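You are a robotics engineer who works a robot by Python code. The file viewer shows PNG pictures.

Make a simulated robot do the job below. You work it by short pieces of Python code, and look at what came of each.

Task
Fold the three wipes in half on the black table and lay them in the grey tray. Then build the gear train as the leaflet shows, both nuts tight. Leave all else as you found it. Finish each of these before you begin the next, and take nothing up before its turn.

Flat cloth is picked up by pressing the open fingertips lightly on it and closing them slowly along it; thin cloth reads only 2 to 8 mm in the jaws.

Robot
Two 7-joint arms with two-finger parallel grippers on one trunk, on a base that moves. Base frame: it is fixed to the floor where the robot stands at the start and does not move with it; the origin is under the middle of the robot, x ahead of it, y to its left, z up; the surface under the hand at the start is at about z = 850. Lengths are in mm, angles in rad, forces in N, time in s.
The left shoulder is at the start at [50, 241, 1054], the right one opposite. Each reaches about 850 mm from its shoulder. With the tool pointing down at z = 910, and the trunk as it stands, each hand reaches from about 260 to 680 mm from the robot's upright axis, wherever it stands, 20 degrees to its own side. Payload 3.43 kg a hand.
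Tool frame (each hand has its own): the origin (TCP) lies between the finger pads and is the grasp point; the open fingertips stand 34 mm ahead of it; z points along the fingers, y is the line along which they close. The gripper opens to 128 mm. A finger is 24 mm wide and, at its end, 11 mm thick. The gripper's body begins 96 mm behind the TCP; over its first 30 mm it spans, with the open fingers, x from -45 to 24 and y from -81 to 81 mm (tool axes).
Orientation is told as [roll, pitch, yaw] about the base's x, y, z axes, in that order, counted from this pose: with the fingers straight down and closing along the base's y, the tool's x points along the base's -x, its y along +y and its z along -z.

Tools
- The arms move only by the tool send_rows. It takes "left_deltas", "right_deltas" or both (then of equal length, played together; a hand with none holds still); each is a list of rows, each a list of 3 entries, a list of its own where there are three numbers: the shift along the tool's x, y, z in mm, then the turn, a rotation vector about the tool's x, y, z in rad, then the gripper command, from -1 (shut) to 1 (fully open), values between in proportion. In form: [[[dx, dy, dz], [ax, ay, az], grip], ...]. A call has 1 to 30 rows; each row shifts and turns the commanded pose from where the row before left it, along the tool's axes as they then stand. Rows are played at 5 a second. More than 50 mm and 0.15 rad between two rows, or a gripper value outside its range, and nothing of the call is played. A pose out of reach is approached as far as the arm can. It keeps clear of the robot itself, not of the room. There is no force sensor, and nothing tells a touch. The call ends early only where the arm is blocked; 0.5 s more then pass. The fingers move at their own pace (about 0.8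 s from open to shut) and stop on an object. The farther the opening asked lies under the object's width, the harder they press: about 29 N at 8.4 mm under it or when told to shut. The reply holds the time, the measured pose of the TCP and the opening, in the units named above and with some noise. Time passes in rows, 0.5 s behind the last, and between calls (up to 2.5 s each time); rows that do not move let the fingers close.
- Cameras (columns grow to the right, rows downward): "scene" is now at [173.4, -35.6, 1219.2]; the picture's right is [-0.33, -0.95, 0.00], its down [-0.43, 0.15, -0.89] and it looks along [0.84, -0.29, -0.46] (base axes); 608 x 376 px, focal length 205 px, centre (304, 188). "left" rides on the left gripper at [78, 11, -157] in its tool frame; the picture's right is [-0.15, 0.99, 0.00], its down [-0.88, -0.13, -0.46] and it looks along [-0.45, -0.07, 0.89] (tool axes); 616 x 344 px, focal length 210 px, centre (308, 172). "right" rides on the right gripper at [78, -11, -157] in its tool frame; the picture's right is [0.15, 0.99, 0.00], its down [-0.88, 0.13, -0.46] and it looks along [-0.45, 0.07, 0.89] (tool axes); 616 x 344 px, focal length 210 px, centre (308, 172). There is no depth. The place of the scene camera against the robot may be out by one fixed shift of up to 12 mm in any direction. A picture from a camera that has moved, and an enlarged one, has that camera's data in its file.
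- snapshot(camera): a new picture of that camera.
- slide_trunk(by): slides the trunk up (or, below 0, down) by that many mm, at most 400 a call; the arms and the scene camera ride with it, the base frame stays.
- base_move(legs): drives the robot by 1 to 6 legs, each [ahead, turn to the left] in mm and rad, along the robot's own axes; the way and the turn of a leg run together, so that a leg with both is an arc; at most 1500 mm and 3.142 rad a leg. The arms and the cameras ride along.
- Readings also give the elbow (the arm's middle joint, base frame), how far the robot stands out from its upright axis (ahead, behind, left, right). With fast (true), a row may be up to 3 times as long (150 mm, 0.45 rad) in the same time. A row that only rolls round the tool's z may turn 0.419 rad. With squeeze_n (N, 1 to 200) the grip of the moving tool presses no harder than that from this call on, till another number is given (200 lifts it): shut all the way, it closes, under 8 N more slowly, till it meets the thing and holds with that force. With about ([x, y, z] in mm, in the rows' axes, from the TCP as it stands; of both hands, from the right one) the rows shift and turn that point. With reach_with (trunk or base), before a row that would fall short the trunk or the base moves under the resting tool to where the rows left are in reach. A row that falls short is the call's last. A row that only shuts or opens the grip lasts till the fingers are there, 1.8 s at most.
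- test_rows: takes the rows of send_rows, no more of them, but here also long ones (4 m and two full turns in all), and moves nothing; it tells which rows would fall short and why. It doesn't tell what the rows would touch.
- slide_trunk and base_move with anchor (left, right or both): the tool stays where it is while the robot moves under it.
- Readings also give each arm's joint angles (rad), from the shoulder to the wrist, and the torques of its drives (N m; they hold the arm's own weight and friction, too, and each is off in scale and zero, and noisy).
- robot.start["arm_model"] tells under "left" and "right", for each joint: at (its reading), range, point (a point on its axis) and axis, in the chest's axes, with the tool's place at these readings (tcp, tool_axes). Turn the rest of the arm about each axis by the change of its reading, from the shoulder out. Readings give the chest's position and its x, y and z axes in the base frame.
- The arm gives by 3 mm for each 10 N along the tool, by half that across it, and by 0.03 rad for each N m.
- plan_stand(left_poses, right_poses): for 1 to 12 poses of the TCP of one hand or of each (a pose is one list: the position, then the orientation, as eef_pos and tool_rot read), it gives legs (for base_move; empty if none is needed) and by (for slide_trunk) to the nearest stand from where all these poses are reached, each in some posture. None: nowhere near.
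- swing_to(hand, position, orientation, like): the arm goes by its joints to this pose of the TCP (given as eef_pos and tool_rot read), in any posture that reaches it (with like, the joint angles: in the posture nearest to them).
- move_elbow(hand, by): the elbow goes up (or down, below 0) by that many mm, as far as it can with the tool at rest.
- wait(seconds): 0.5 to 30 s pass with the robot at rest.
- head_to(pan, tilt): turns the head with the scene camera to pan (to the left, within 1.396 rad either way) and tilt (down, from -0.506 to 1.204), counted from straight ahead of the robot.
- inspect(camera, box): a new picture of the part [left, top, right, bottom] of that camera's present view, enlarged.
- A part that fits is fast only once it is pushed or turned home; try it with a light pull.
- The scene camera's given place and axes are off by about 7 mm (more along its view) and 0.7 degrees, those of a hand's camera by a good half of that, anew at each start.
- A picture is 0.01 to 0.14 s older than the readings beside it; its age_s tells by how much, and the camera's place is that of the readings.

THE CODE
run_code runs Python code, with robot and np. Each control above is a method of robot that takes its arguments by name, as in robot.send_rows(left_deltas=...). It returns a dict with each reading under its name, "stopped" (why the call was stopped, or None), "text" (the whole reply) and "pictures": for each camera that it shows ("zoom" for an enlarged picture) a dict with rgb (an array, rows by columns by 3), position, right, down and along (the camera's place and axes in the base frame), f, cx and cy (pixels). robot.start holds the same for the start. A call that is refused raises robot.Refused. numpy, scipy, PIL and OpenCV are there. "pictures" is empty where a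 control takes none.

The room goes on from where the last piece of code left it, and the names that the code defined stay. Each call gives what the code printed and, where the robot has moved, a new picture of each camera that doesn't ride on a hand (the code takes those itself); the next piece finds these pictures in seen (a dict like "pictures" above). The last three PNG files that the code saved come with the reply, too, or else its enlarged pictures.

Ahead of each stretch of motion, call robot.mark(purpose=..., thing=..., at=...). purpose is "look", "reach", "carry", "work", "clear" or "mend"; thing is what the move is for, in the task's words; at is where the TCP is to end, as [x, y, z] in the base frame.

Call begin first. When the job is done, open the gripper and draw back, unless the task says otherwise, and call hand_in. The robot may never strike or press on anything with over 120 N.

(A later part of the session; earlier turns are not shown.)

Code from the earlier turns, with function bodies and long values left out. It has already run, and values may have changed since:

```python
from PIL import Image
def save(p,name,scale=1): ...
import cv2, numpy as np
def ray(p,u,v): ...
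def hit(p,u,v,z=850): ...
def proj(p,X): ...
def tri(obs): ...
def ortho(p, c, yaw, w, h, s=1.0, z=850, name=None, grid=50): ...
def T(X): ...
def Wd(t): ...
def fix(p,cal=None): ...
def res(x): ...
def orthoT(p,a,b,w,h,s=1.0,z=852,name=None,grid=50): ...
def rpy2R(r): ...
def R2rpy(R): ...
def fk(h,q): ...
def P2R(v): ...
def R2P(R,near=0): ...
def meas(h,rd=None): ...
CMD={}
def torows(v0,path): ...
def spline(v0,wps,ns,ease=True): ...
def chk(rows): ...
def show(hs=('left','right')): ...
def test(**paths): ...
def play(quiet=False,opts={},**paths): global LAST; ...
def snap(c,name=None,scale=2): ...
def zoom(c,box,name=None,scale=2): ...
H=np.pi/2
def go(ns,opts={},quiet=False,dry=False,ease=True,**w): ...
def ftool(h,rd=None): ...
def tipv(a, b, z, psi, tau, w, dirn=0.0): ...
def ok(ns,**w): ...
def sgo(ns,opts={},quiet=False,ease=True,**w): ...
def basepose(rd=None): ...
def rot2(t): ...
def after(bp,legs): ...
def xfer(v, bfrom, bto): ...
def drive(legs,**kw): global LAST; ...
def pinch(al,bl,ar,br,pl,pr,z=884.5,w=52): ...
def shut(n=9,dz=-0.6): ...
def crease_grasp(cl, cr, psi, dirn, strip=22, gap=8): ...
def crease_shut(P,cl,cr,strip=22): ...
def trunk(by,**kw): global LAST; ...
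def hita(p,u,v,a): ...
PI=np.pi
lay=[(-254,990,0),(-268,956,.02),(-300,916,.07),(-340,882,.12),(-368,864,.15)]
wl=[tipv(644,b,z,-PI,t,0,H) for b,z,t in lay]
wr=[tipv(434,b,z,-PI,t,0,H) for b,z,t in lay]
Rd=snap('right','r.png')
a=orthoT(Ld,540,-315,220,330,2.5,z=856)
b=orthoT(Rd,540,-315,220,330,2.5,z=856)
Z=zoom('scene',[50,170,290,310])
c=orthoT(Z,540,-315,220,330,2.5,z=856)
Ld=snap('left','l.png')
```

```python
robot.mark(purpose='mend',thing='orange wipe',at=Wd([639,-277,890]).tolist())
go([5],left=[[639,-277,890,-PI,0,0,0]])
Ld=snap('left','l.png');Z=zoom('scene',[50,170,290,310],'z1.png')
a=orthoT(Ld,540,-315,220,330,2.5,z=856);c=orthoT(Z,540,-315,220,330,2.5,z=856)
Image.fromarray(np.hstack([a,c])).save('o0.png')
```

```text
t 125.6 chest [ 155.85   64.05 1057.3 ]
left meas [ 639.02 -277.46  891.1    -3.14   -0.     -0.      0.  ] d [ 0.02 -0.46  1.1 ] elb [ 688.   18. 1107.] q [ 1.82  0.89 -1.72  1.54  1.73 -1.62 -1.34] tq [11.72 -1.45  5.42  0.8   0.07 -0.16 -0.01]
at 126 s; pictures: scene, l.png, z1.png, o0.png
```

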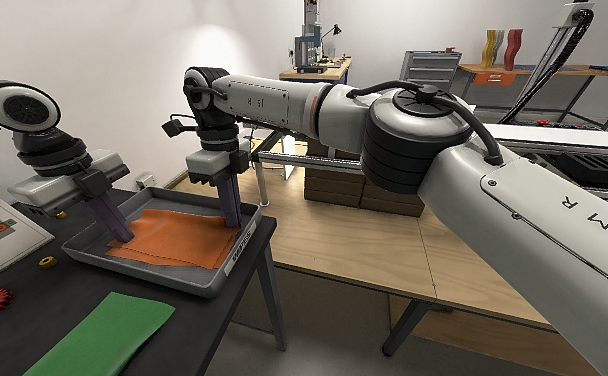

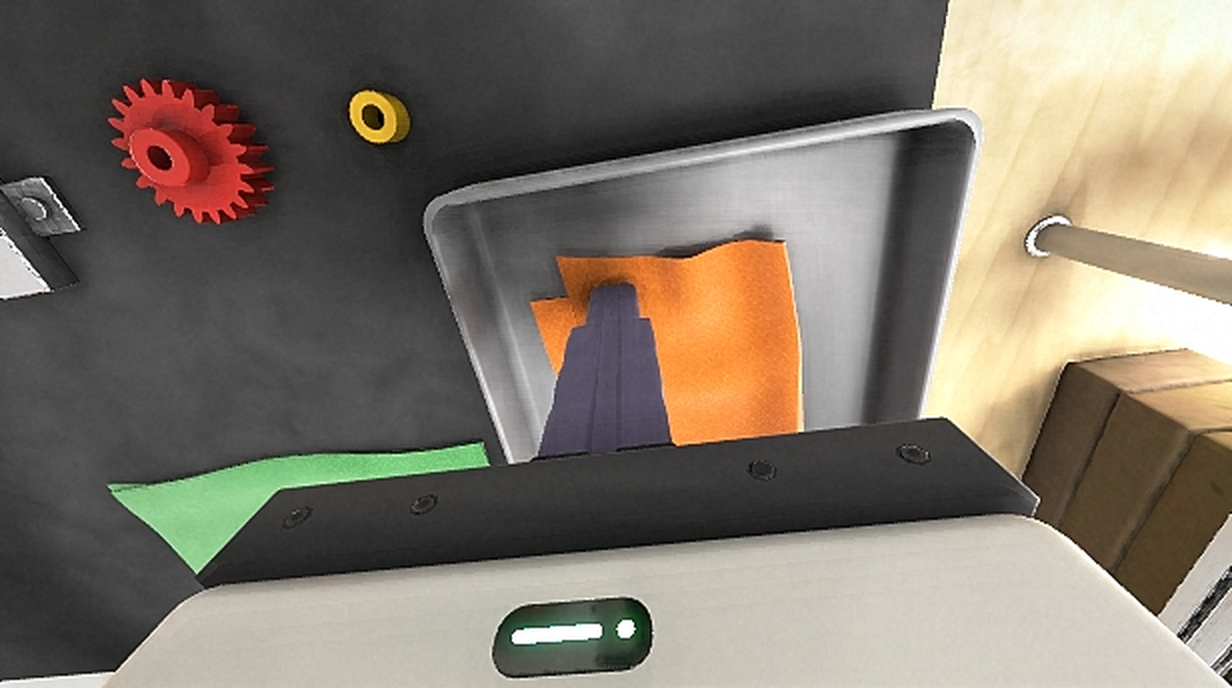

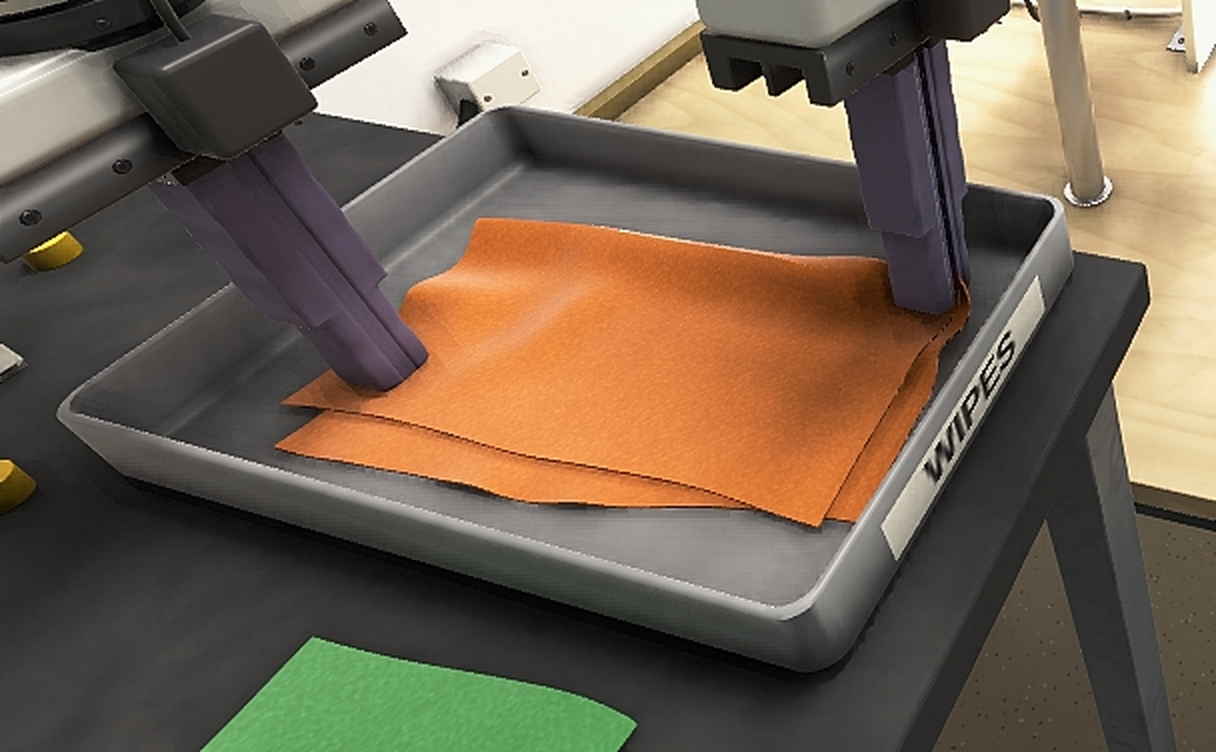

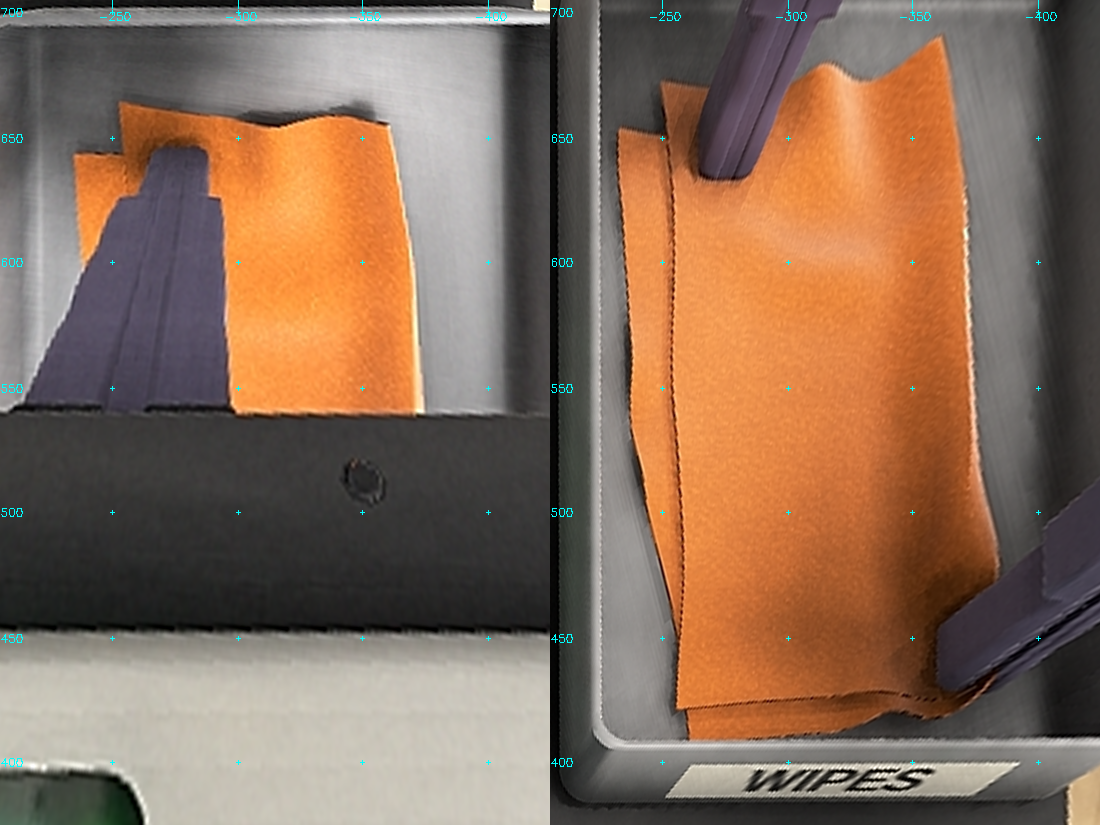

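```python
robot.mark(purpose='mend',thing='orange wipe',at=Wd([672,-280,888]).tolist())
sgo([3,2,2],left=[[645,-291,890,-PI,0,0,0],[652,-289,903,-PI,0,0,0],[673,-280,900,-PI,0,0,0]])
Ld=snap('left');Zl=zoom('left',[210,60,430,183],'z1.png')
orthoT(Zl,650,-300,160,110,7,z=856,name='o0.png',grid=10);
```

```text
t 127.4 chest [ 155.92   63.98 1056.7 ]
left meas [ 672.92 -279.88  900.2    -3.14   -0.      0.      0.  ] d [-0.08  0.12  0.2 ] elb [ 688.   20. 1110.] q [ 1.84  0.89 -1.73  1.43  1.73 -1.65 -1.45] tq [13.44 -2.21  5.79  0.56 -0.18  0.04  0.04]
at 127 s; pictures: scene, z1.png, o0.png
```

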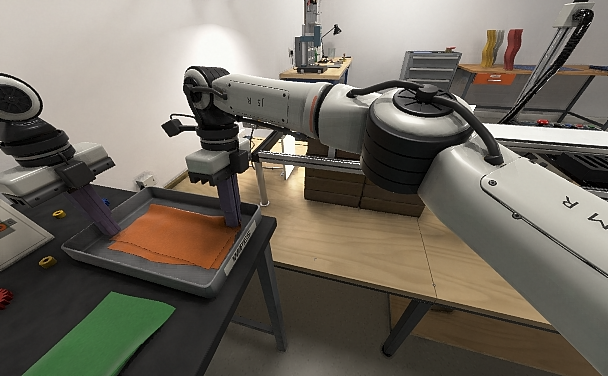

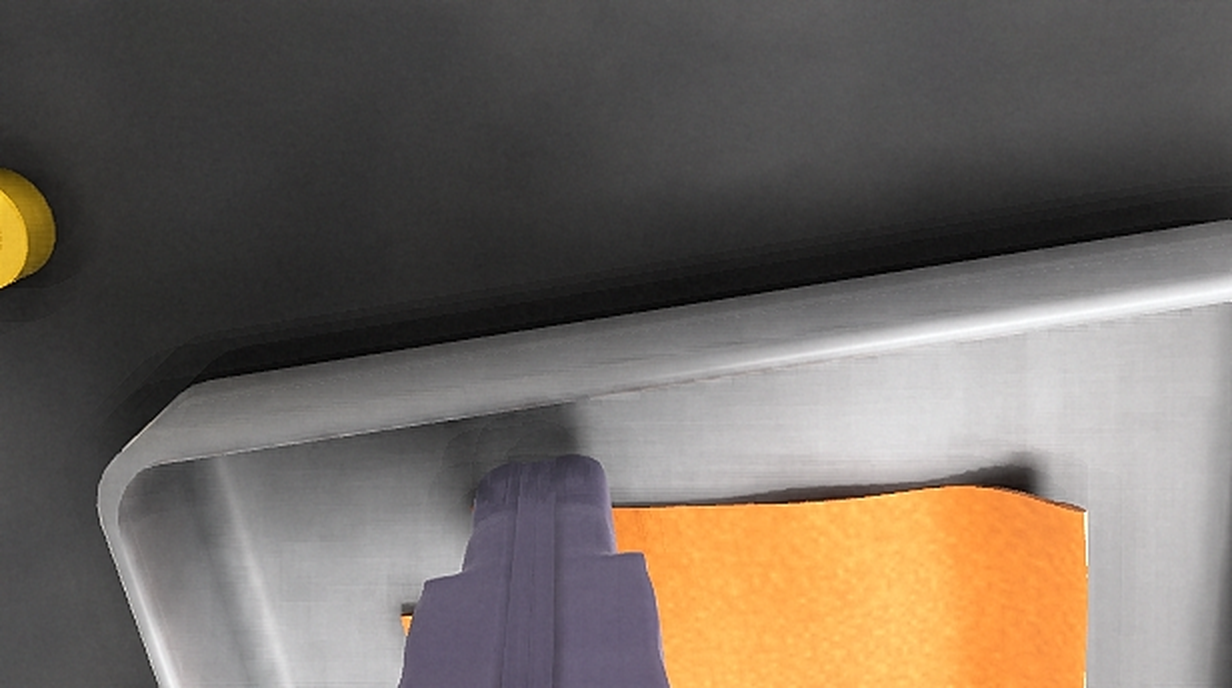

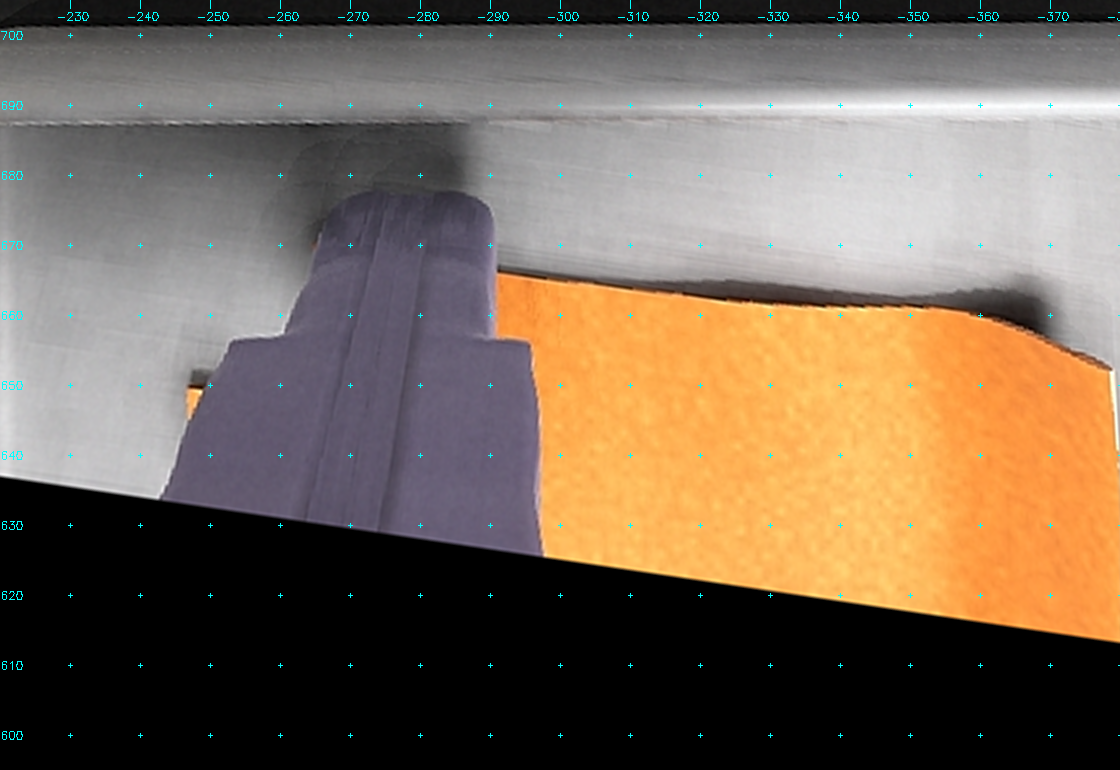

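```python
go([3],left=[[670,-279,887.8,-PI,0,0,0]])
go([5],left=[[660,-261,887.8,-PI,0,0,0]])
Ld=snap('left','l.png');Z=zoom('scene',[50,170,290,310],'z1.png')
a=orthoT(Ld,540,-315,220,330,2.5,z=856);c=orthoT(Z,540,-315,220,330,2.5,z=856)
Image.fromarray(np.hstack([a,c])).save('o0.png')
```

```text
t 128.2 chest [ 155.72   64.33 1056.8 ]
left meas [ 669.75 -279.62  889.9    -3.14   -0.     -0.      0.  ] d [-0.25 -0.62  2.1 ] elb [ 689.   21. 1106.] q [ 1.82  0.9  -1.74  1.45  1.72 -1.62 -1.44] tq [10.89 -2.71  5.17  0.32  0.03  0.24  0.01]
t 129.5 chest [ 155.78   64.12 1056.7 ]
left meas [ 660.08 -261.84  889.9    -3.14   -0.01   -0.      0.  ] d [ 0.08 -0.84  2.1 ] elb [ 694.   37. 1104.] q [ 1.83  0.96 -1.72  1.55  1.72 -1.63 -1.39] tq [10.31 -2.62  4.97  0.44  0.05 -0.13  0.01]
at 130 s; pictures: scene, l.png, z1.png, o0.png
```

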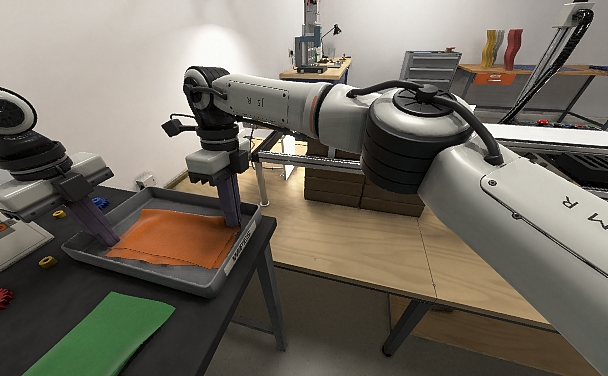

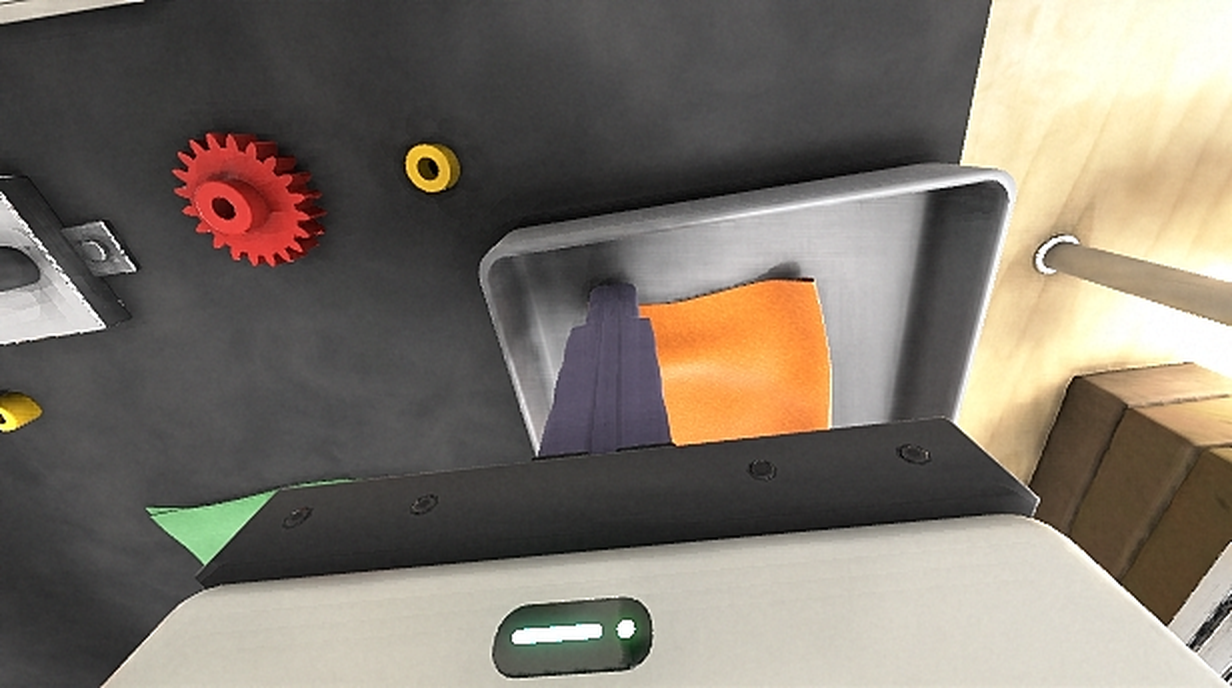

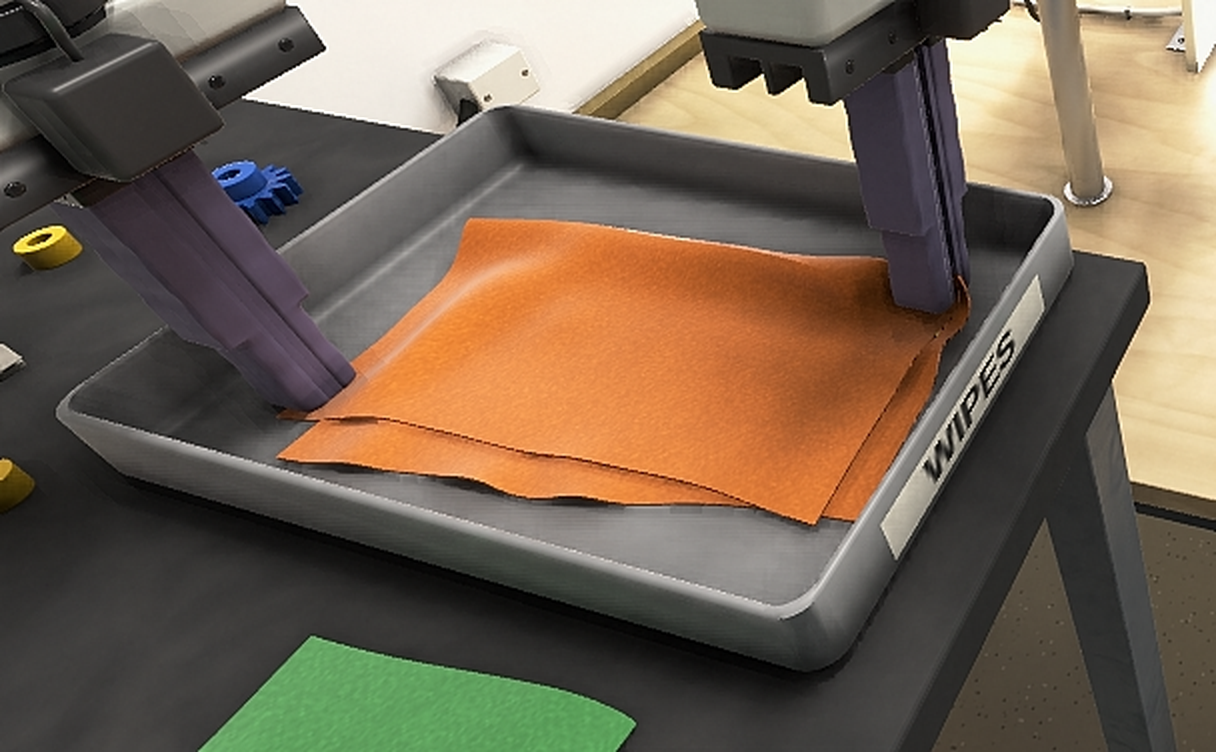

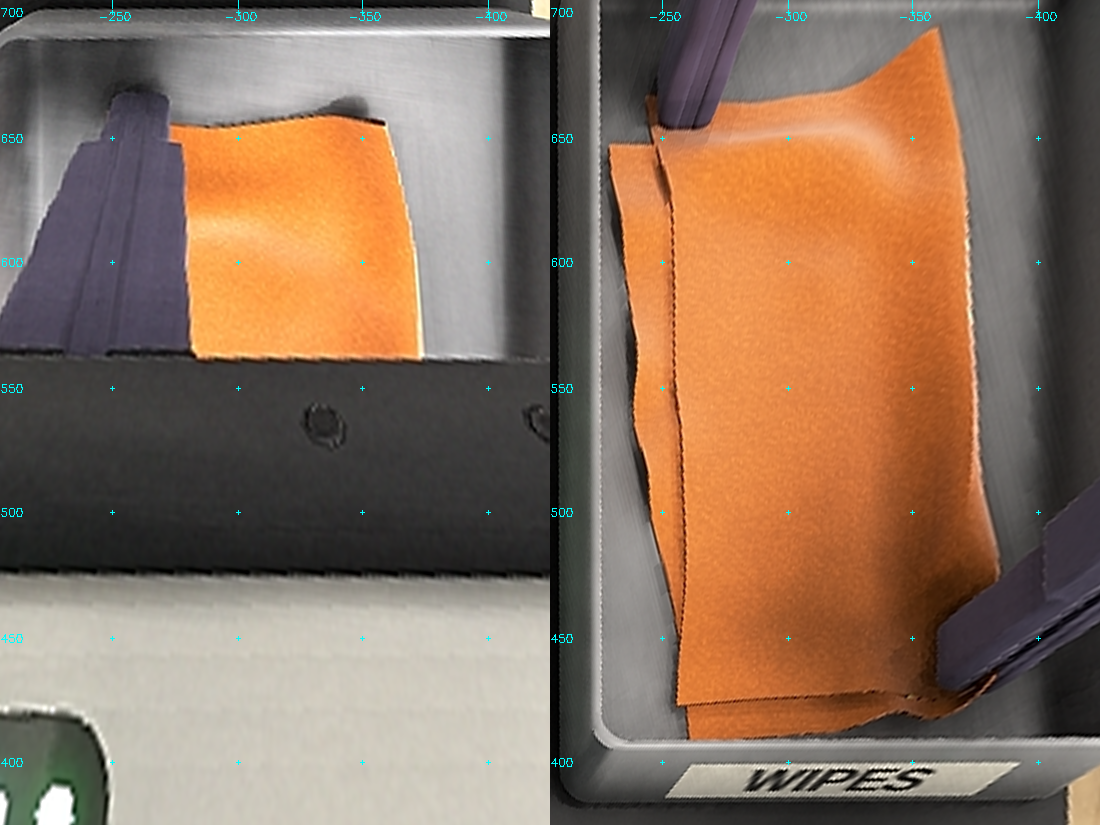

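```python
robot.mark(purpose='mend',thing='orange wipe',at=Wd([652,-251,888]).tolist())
r0=CMD['right'].copy()
sgo([3,5],left=[tipv(658,-256,856.4,-PI,.25,0,H),tipv(652,-241,856.8,-PI,.3,0,H)],right=[r0+[1,3,0,0,0,0,0],r0+[4,11,0,0,0,0,0]])
Ld=snap('left','l.png');Z=zoom('scene',[50,200,200,293],'z1.png');Z=zoom('scene',[50,170,290,310])
a=orthoT(Ld,540,-315,220,330,2.5,z=856);c=orthoT(Z,540,-315,220,330,2.5,z=856)
Image.fromarray(np.hstack([a,c])).save('o0.png')
```

```text
t 131.5 chest [ 155.71   64.05 1055.5 ]
left meas [ 651.84 -252.01  891.2    -3.14    0.29    0.      0.  ] d [-0.16 -0.96  1.92] elb [ 671.  -21. 1113.] q [ 1.83  0.75 -1.8   1.31  1.81 -1.86 -1.44] tq [11.5  -2.21  4.45  0.2   0.05 -0.23 -0.07]
right meas [ 438.18 -362.29  898.     -3.14    0.15    0.      2.5 ] d [ 0.18 -0.21  0.38] elb [ 151. -313. 1112.] q [ 1.77 -0.22 -1.67  0.72 -1.19  1.66 -0.21] tq [13.98  1.71  3.91 -1.09  0.38 -0.15  0.03]
at 132 s; pictures: scene, l.png, z1.png, o0.png
```

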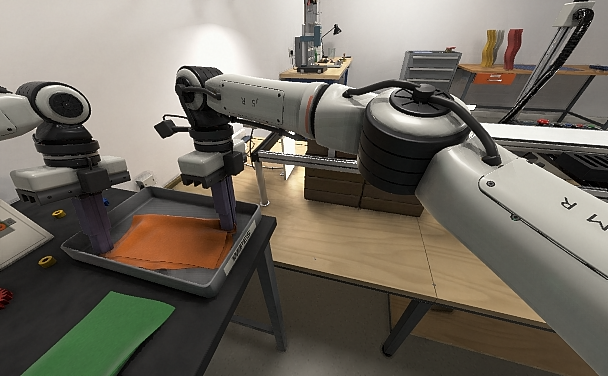

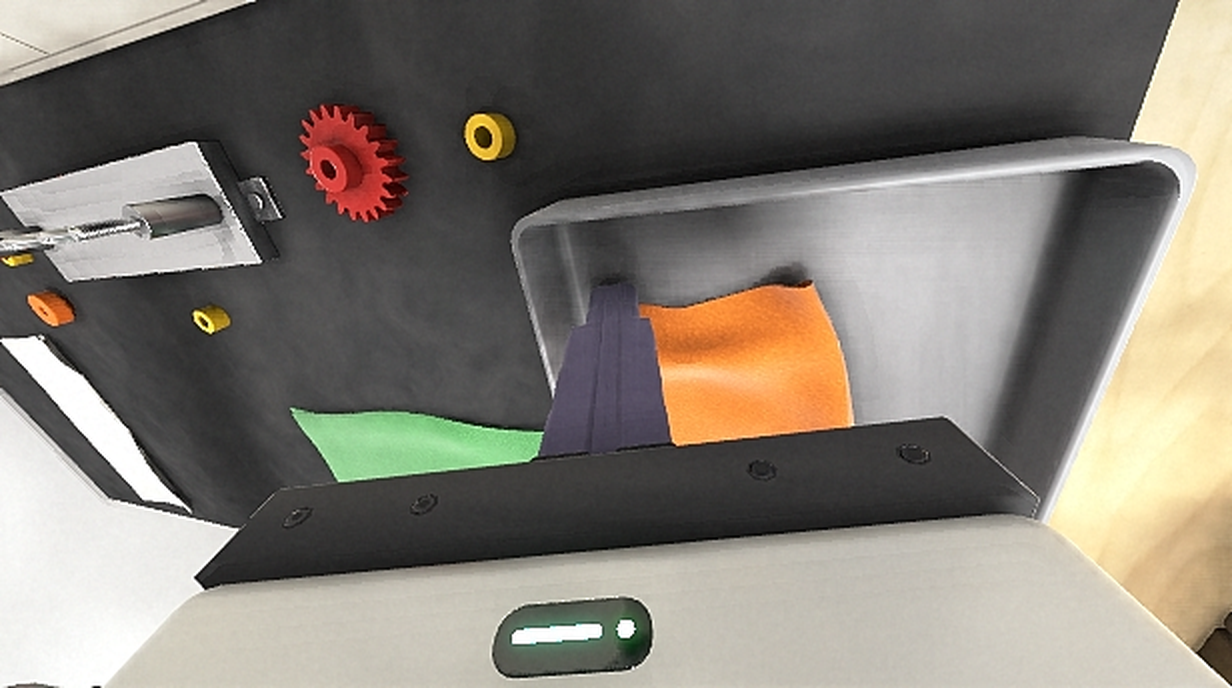

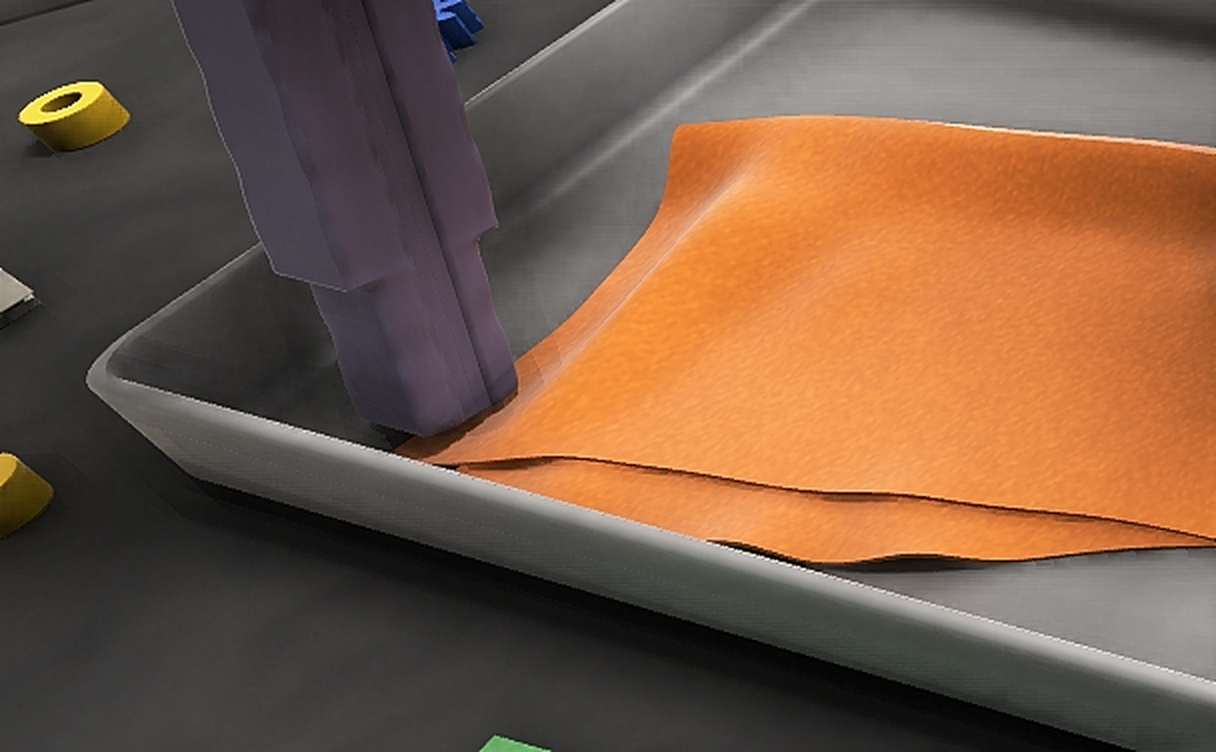

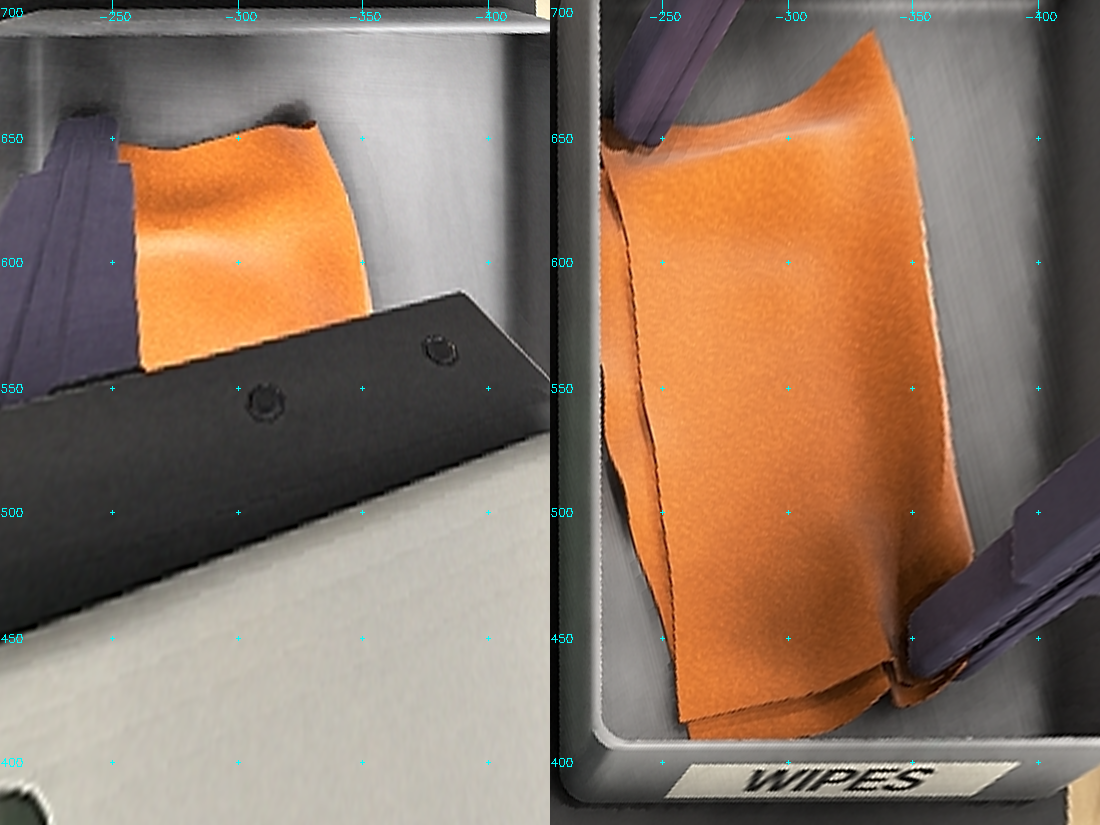

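```python
robot.mark(purpose='mend',thing='orange wipe',at=Wd([672,-282,888]).tolist())
sgo([7],left=[tipv(672,-281,855,-PI,.05,0,H)],right=[r0+[3,-3,0,0,0,0,0]])
sgo([3],left=[tipv(665,-285,885,-PI,0,0,H)])
Ld=snap('left','l.png');Z=zoom('scene',[50,170,290,310],'z1.png')
a=orthoT(Ld,540,-315,220,330,2.5,z=856);c=orthoT(Z,540,-315,220,330,2.5,z=856)
Image.fromarray(np.hstack([a,c])).save('o0.png')
```

```text
t 133.4 chest [ 155.78   64.12 1055.5 ]
left meas [ 672.23 -283.06  890.2    -3.14    0.05    0.      0.  ] d [ 0.23 -0.36  1.24] elb [ 683.    5. 1107.] q [ 1.82  0.85 -1.74  1.37  1.74 -1.67 -1.47] tq [12.13 -2.43  5.37  0.19 -0.18  0.2  -0.03]
right meas [ 436.88 -375.92  898.2    -3.14    0.15    0.      2.5 ] d [-0.12  0.16  0.58] elb [ 155. -309. 1109.] q [ 1.76 -0.24 -1.68  0.64 -1.2   1.67 -0.27] tq [14.06  2.23  3.67 -0.98  0.33 -0.15  0.04]
t 134.5 chest [ 156.06   63.97 1056.3 ]
left meas [ 665.4  -285.62  918.9    -3.14    0.     -0.      0.  ] d [ 0.4  -0.62 -0.1 ] elb [ 683.   12. 1119.] q [ 1.88  0.86 -1.73  1.4   1.75 -1.68 -1.44] tq [12.9  -2.88  5.98 -0.28 -0.08  0.02 -0.08]
at 135 s; pictures: scene, l.png, z1.png, o0.png
```

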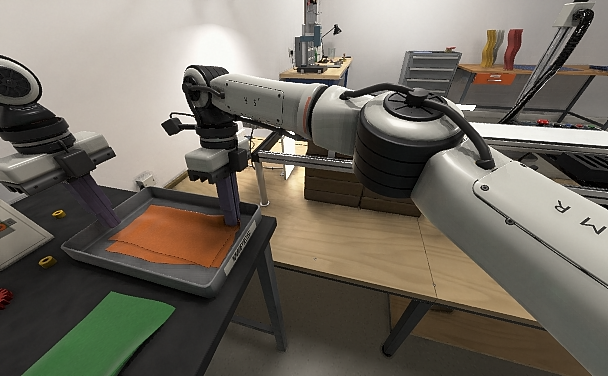

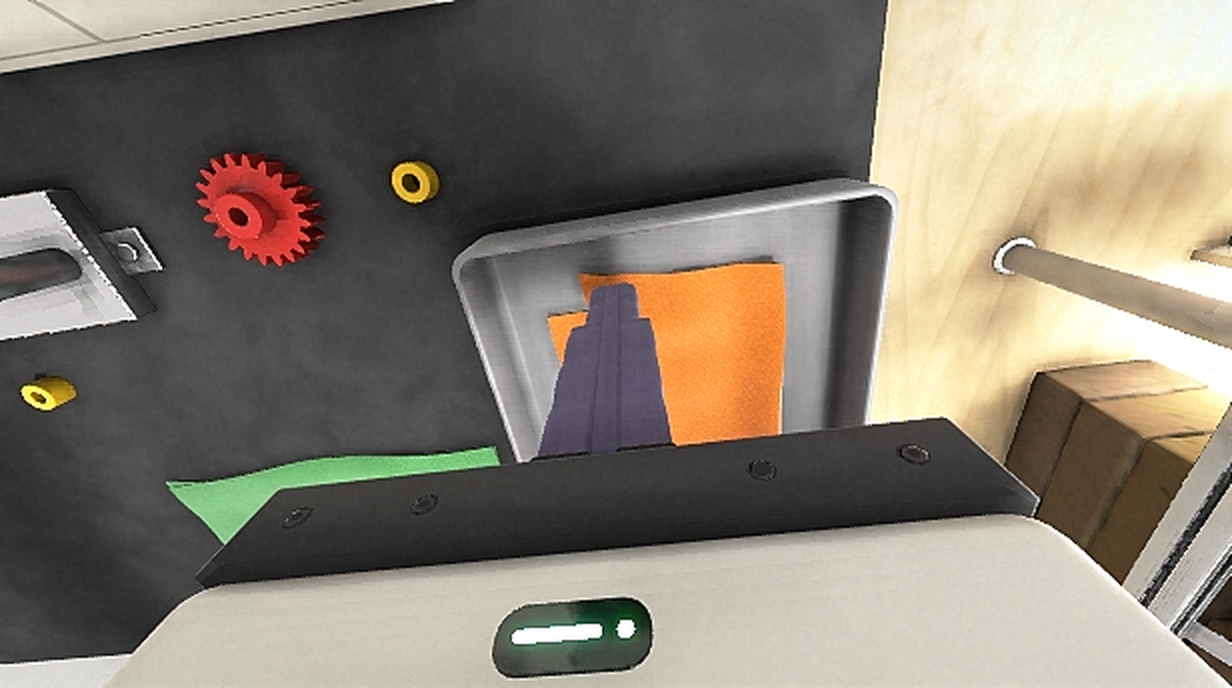

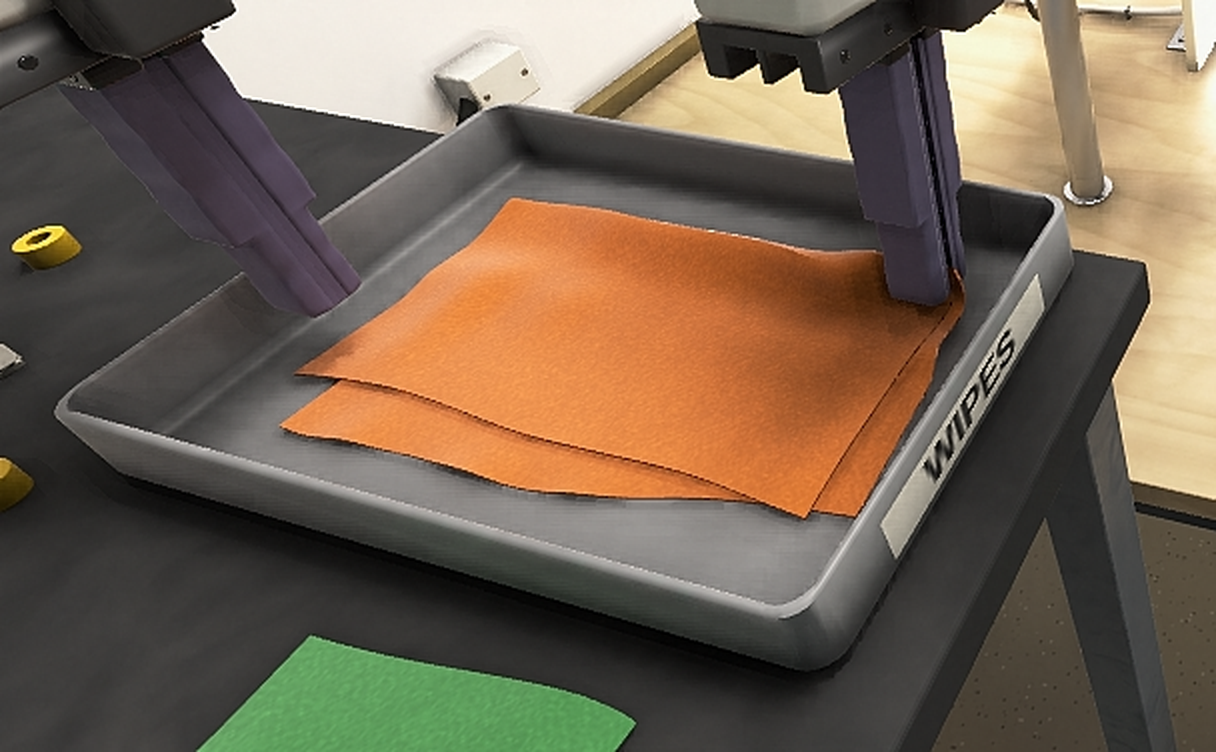

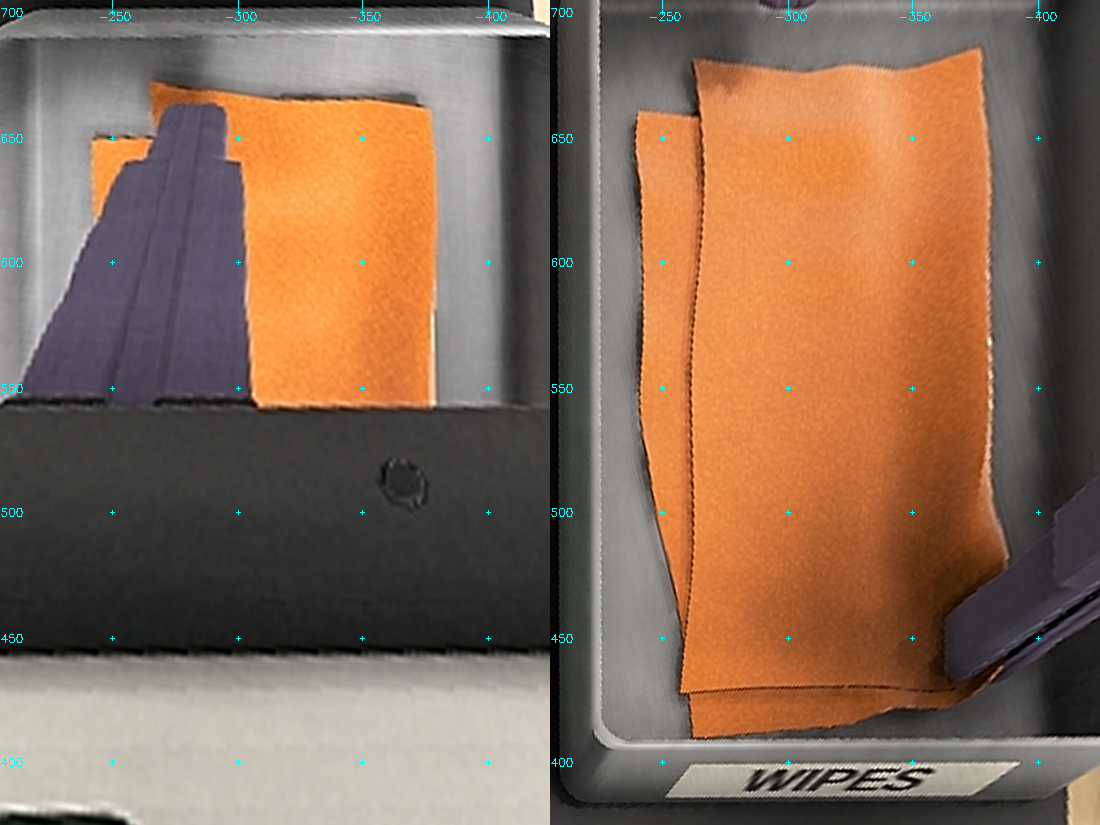

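```python
Apt=np.array([636,-246.]);Bpt=np.array([670,-299.]);dist=np.linalg.norm(Apt-Bpt);u=(Apt-Bpt)/dist
ps=-PI+np.arctan2(-u[0],u[1]);c=(Apt+Bpt)/2;w=dist-11;print(ps,c,w)
robot.mark(purpose='mend',thing='orange wipe',at=Wd([c[0],c[1],888]).tolist())
sgo([5,3],left=[[c[0],c[1],903,ps,0,0,w],[c[0],c[1],888,ps,0,0,w]])
Zl=zoom('left',[210,80,430,203],'z1.png');Z=zoom('scene',[50,200,200,293],'z2.png')
```

```text
-2.5712093719398514 [ 653.  -272.5] 51.96824596572466
t 136.7 chest [ 155.79   64.26 1056.4 ]
left meas [ 652.82 -272.89  890.2    -2.58   -0.     -0.     52.1 ] d [-0.18 -0.39  2.2 ] elb [ 690.   25. 1112.] q [ 1.86  0.91 -1.77  1.52  1.75 -1.6  -0.81] tq [10.38 -2.13  5.18  0.72 -0.1   0.21  0.  ]
at 137 s; pictures: scene, z1.png, z2.png
```

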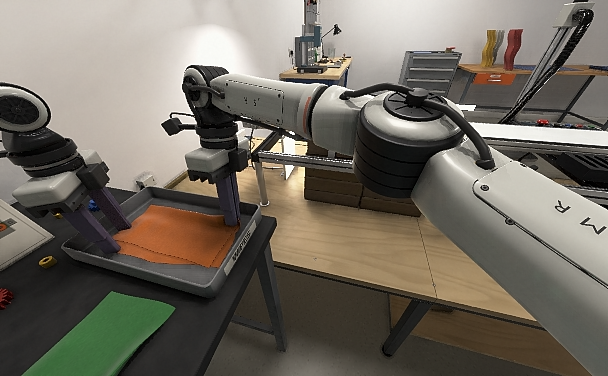

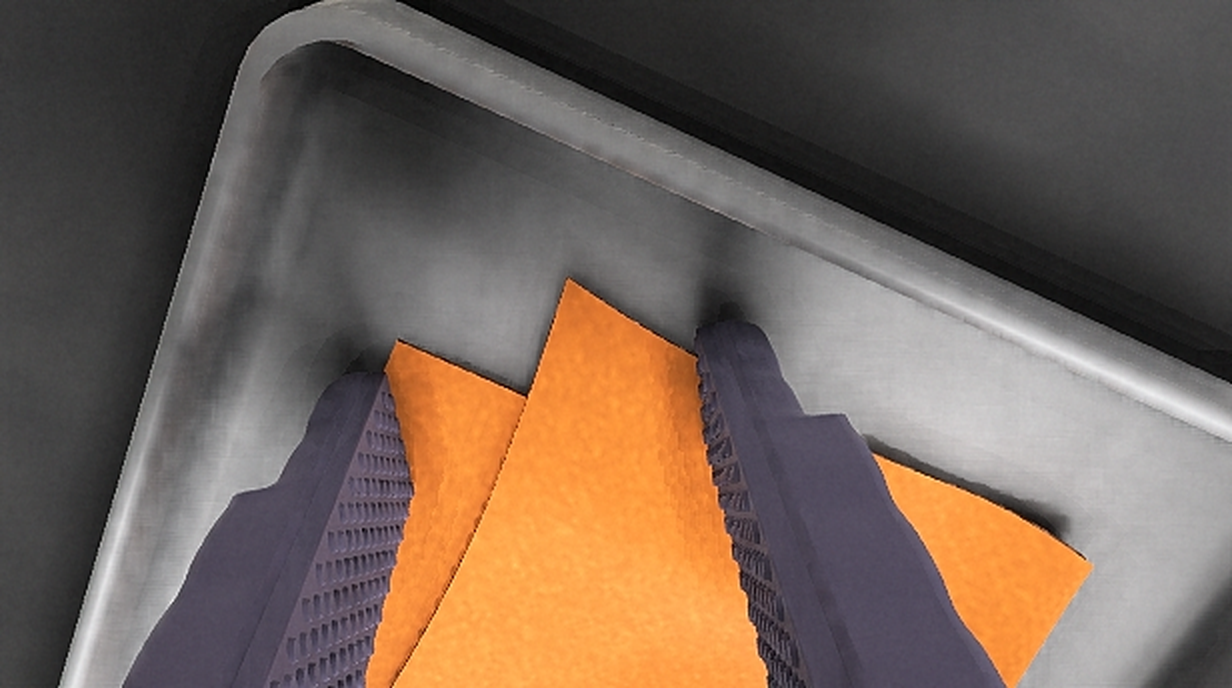

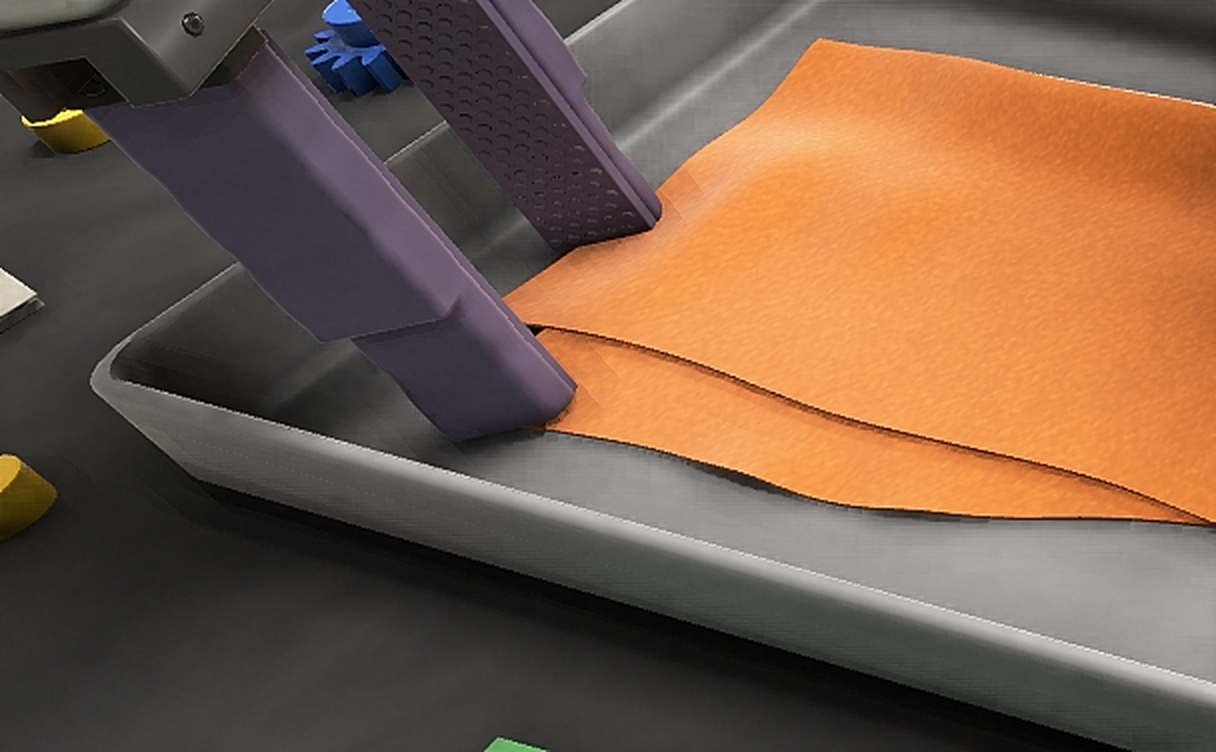

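```python
c2=c+u*4
go([7,2],ease=False,left=[[c2[0],c2[1],888,ps,0,0,w-21],[c2[0],c2[1],888.2,ps,0,0,w-21]])
Zl=zoom('left',[210,80,430,203],'z1.png');Z=zoom('scene',[50,170,290,310],'z2.png')
```

```text
t 139.9 chest [ 155.71   64.19 1056.3 ]
left meas [ 650.75 -270.02  890.2    -2.57   -0.      0.     31.7 ] d [-0.09 -0.89  2.  ] elb [ 690.   28. 1111.] q [ 1.86  0.92 -1.77  1.54  1.75 -1.61 -0.8 ] tq [10.85 -2.42  5.04  0.42 -0.07  0.08 -0.01]
at 140 s; pictures: scene, z1.png, z2.png
```

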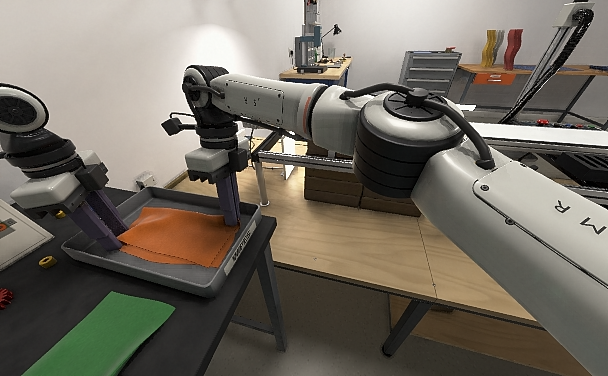

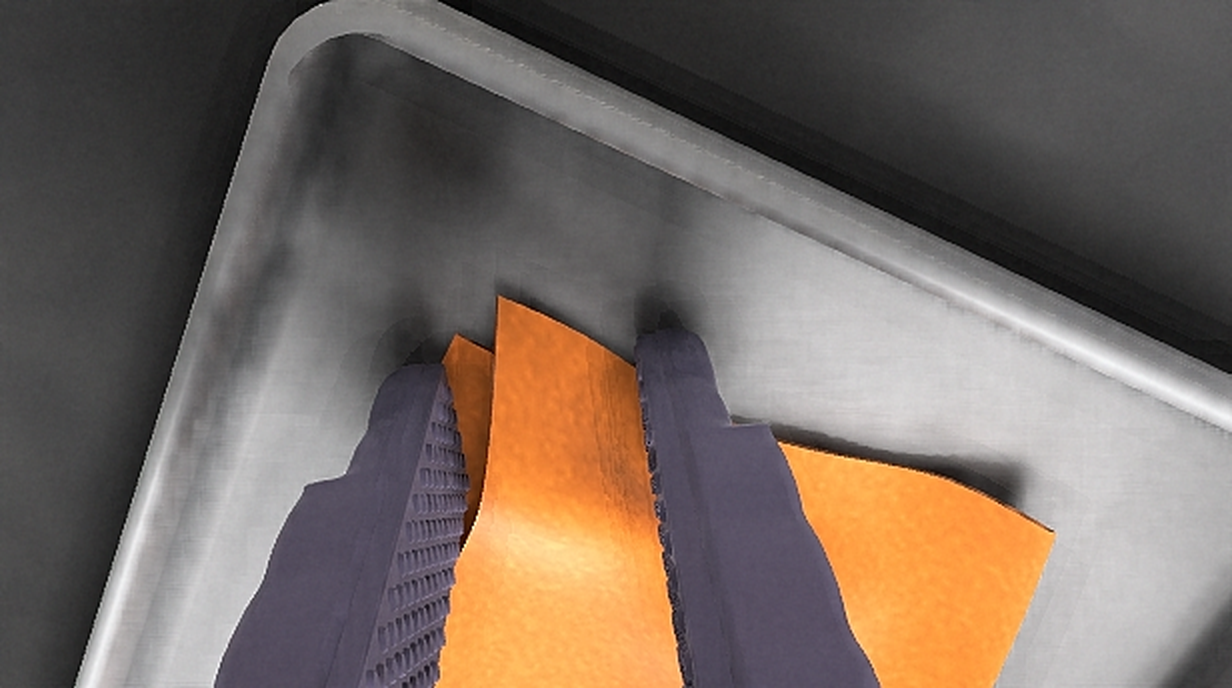

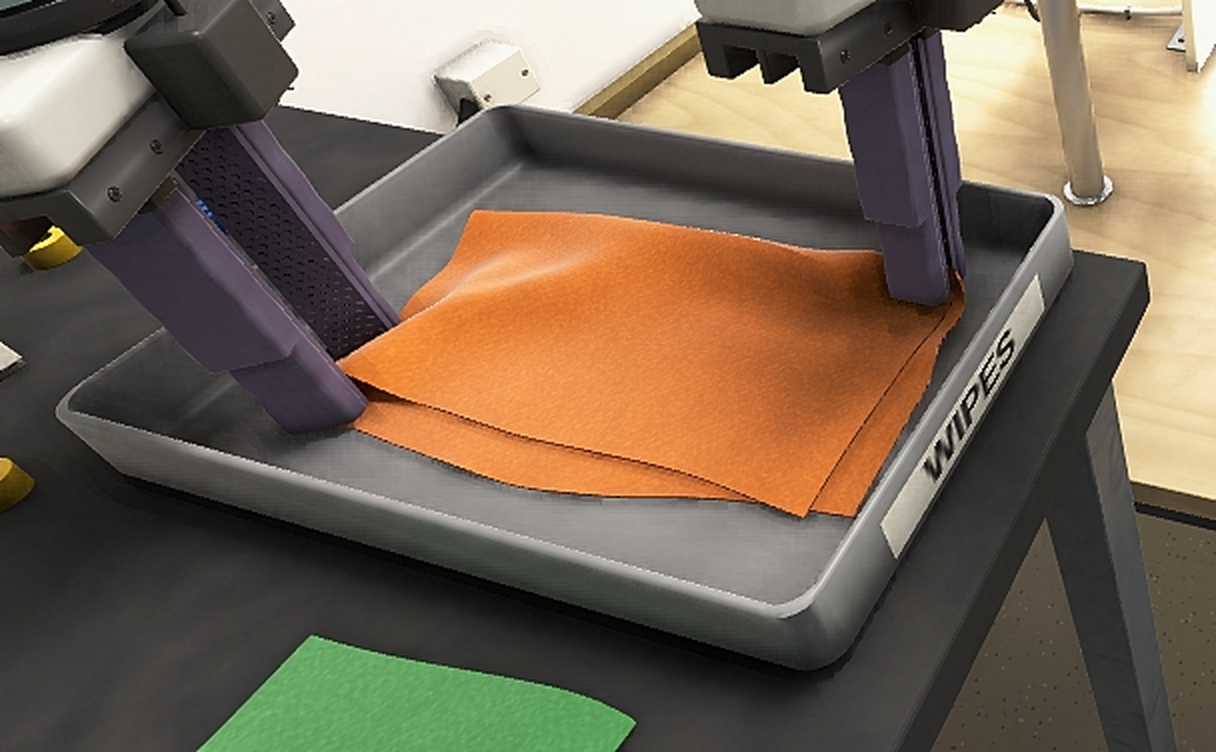

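```python
robot.mark(purpose='clear',thing='orange wipe',at=Wd([437,-350,960]).tolist())
l0=CMD['left'].copy()
sgo([4,3,3],right=[tipv(437,-372,866,-PI,.15,20,H),tipv(437,-376,897,-PI,.13,26,H),[437,-350,960,-PI,0,0,30]],
   left=[l0+[0,0,.2,0,0,0,0],l0+[0,0,1.,0,0,0,0],l0+[0,0,40,0,0,0,0]])
Ld=snap('left','l.png');Z=zoom('scene',[50,170,290,310],'z1.png')
a=orthoT(Ld,540,-315,220,330,2.5,z=856);c=orthoT(Z,540,-315,220,330,2.5,z=856)
Image.fromarray(np.hstack([a,c])).save('o0.png')
```

```text
t 142.8 chest [ 156.06   63.97 1056.3 ]
right meas [ 436.63 -349.75  959.9    -3.14   -0.01   -0.     30.  ] d [-0.37  0.25 -0.1 ] elb [ 141. -304. 1158.] q [ 1.92 -0.2  -1.66  0.87 -1.22  1.68 -0.09] tq [12.42  3.02  4.44 -2.25  0.23 -0.09  0.  ]
left meas [ 650.83 -269.1   928.2    -2.57    0.      0.     31.7 ] d [-0.01  0.03  0.  ] elb [ 688.   26. 1123.] q [ 1.91  0.9  -1.73  1.5   1.78 -1.7  -0.81] tq [13.12 -3.16  6.13  0.23 -0.02 -0.03  0.03]
at 143 s; pictures: scene, l.png, z1.png, o0.png
```

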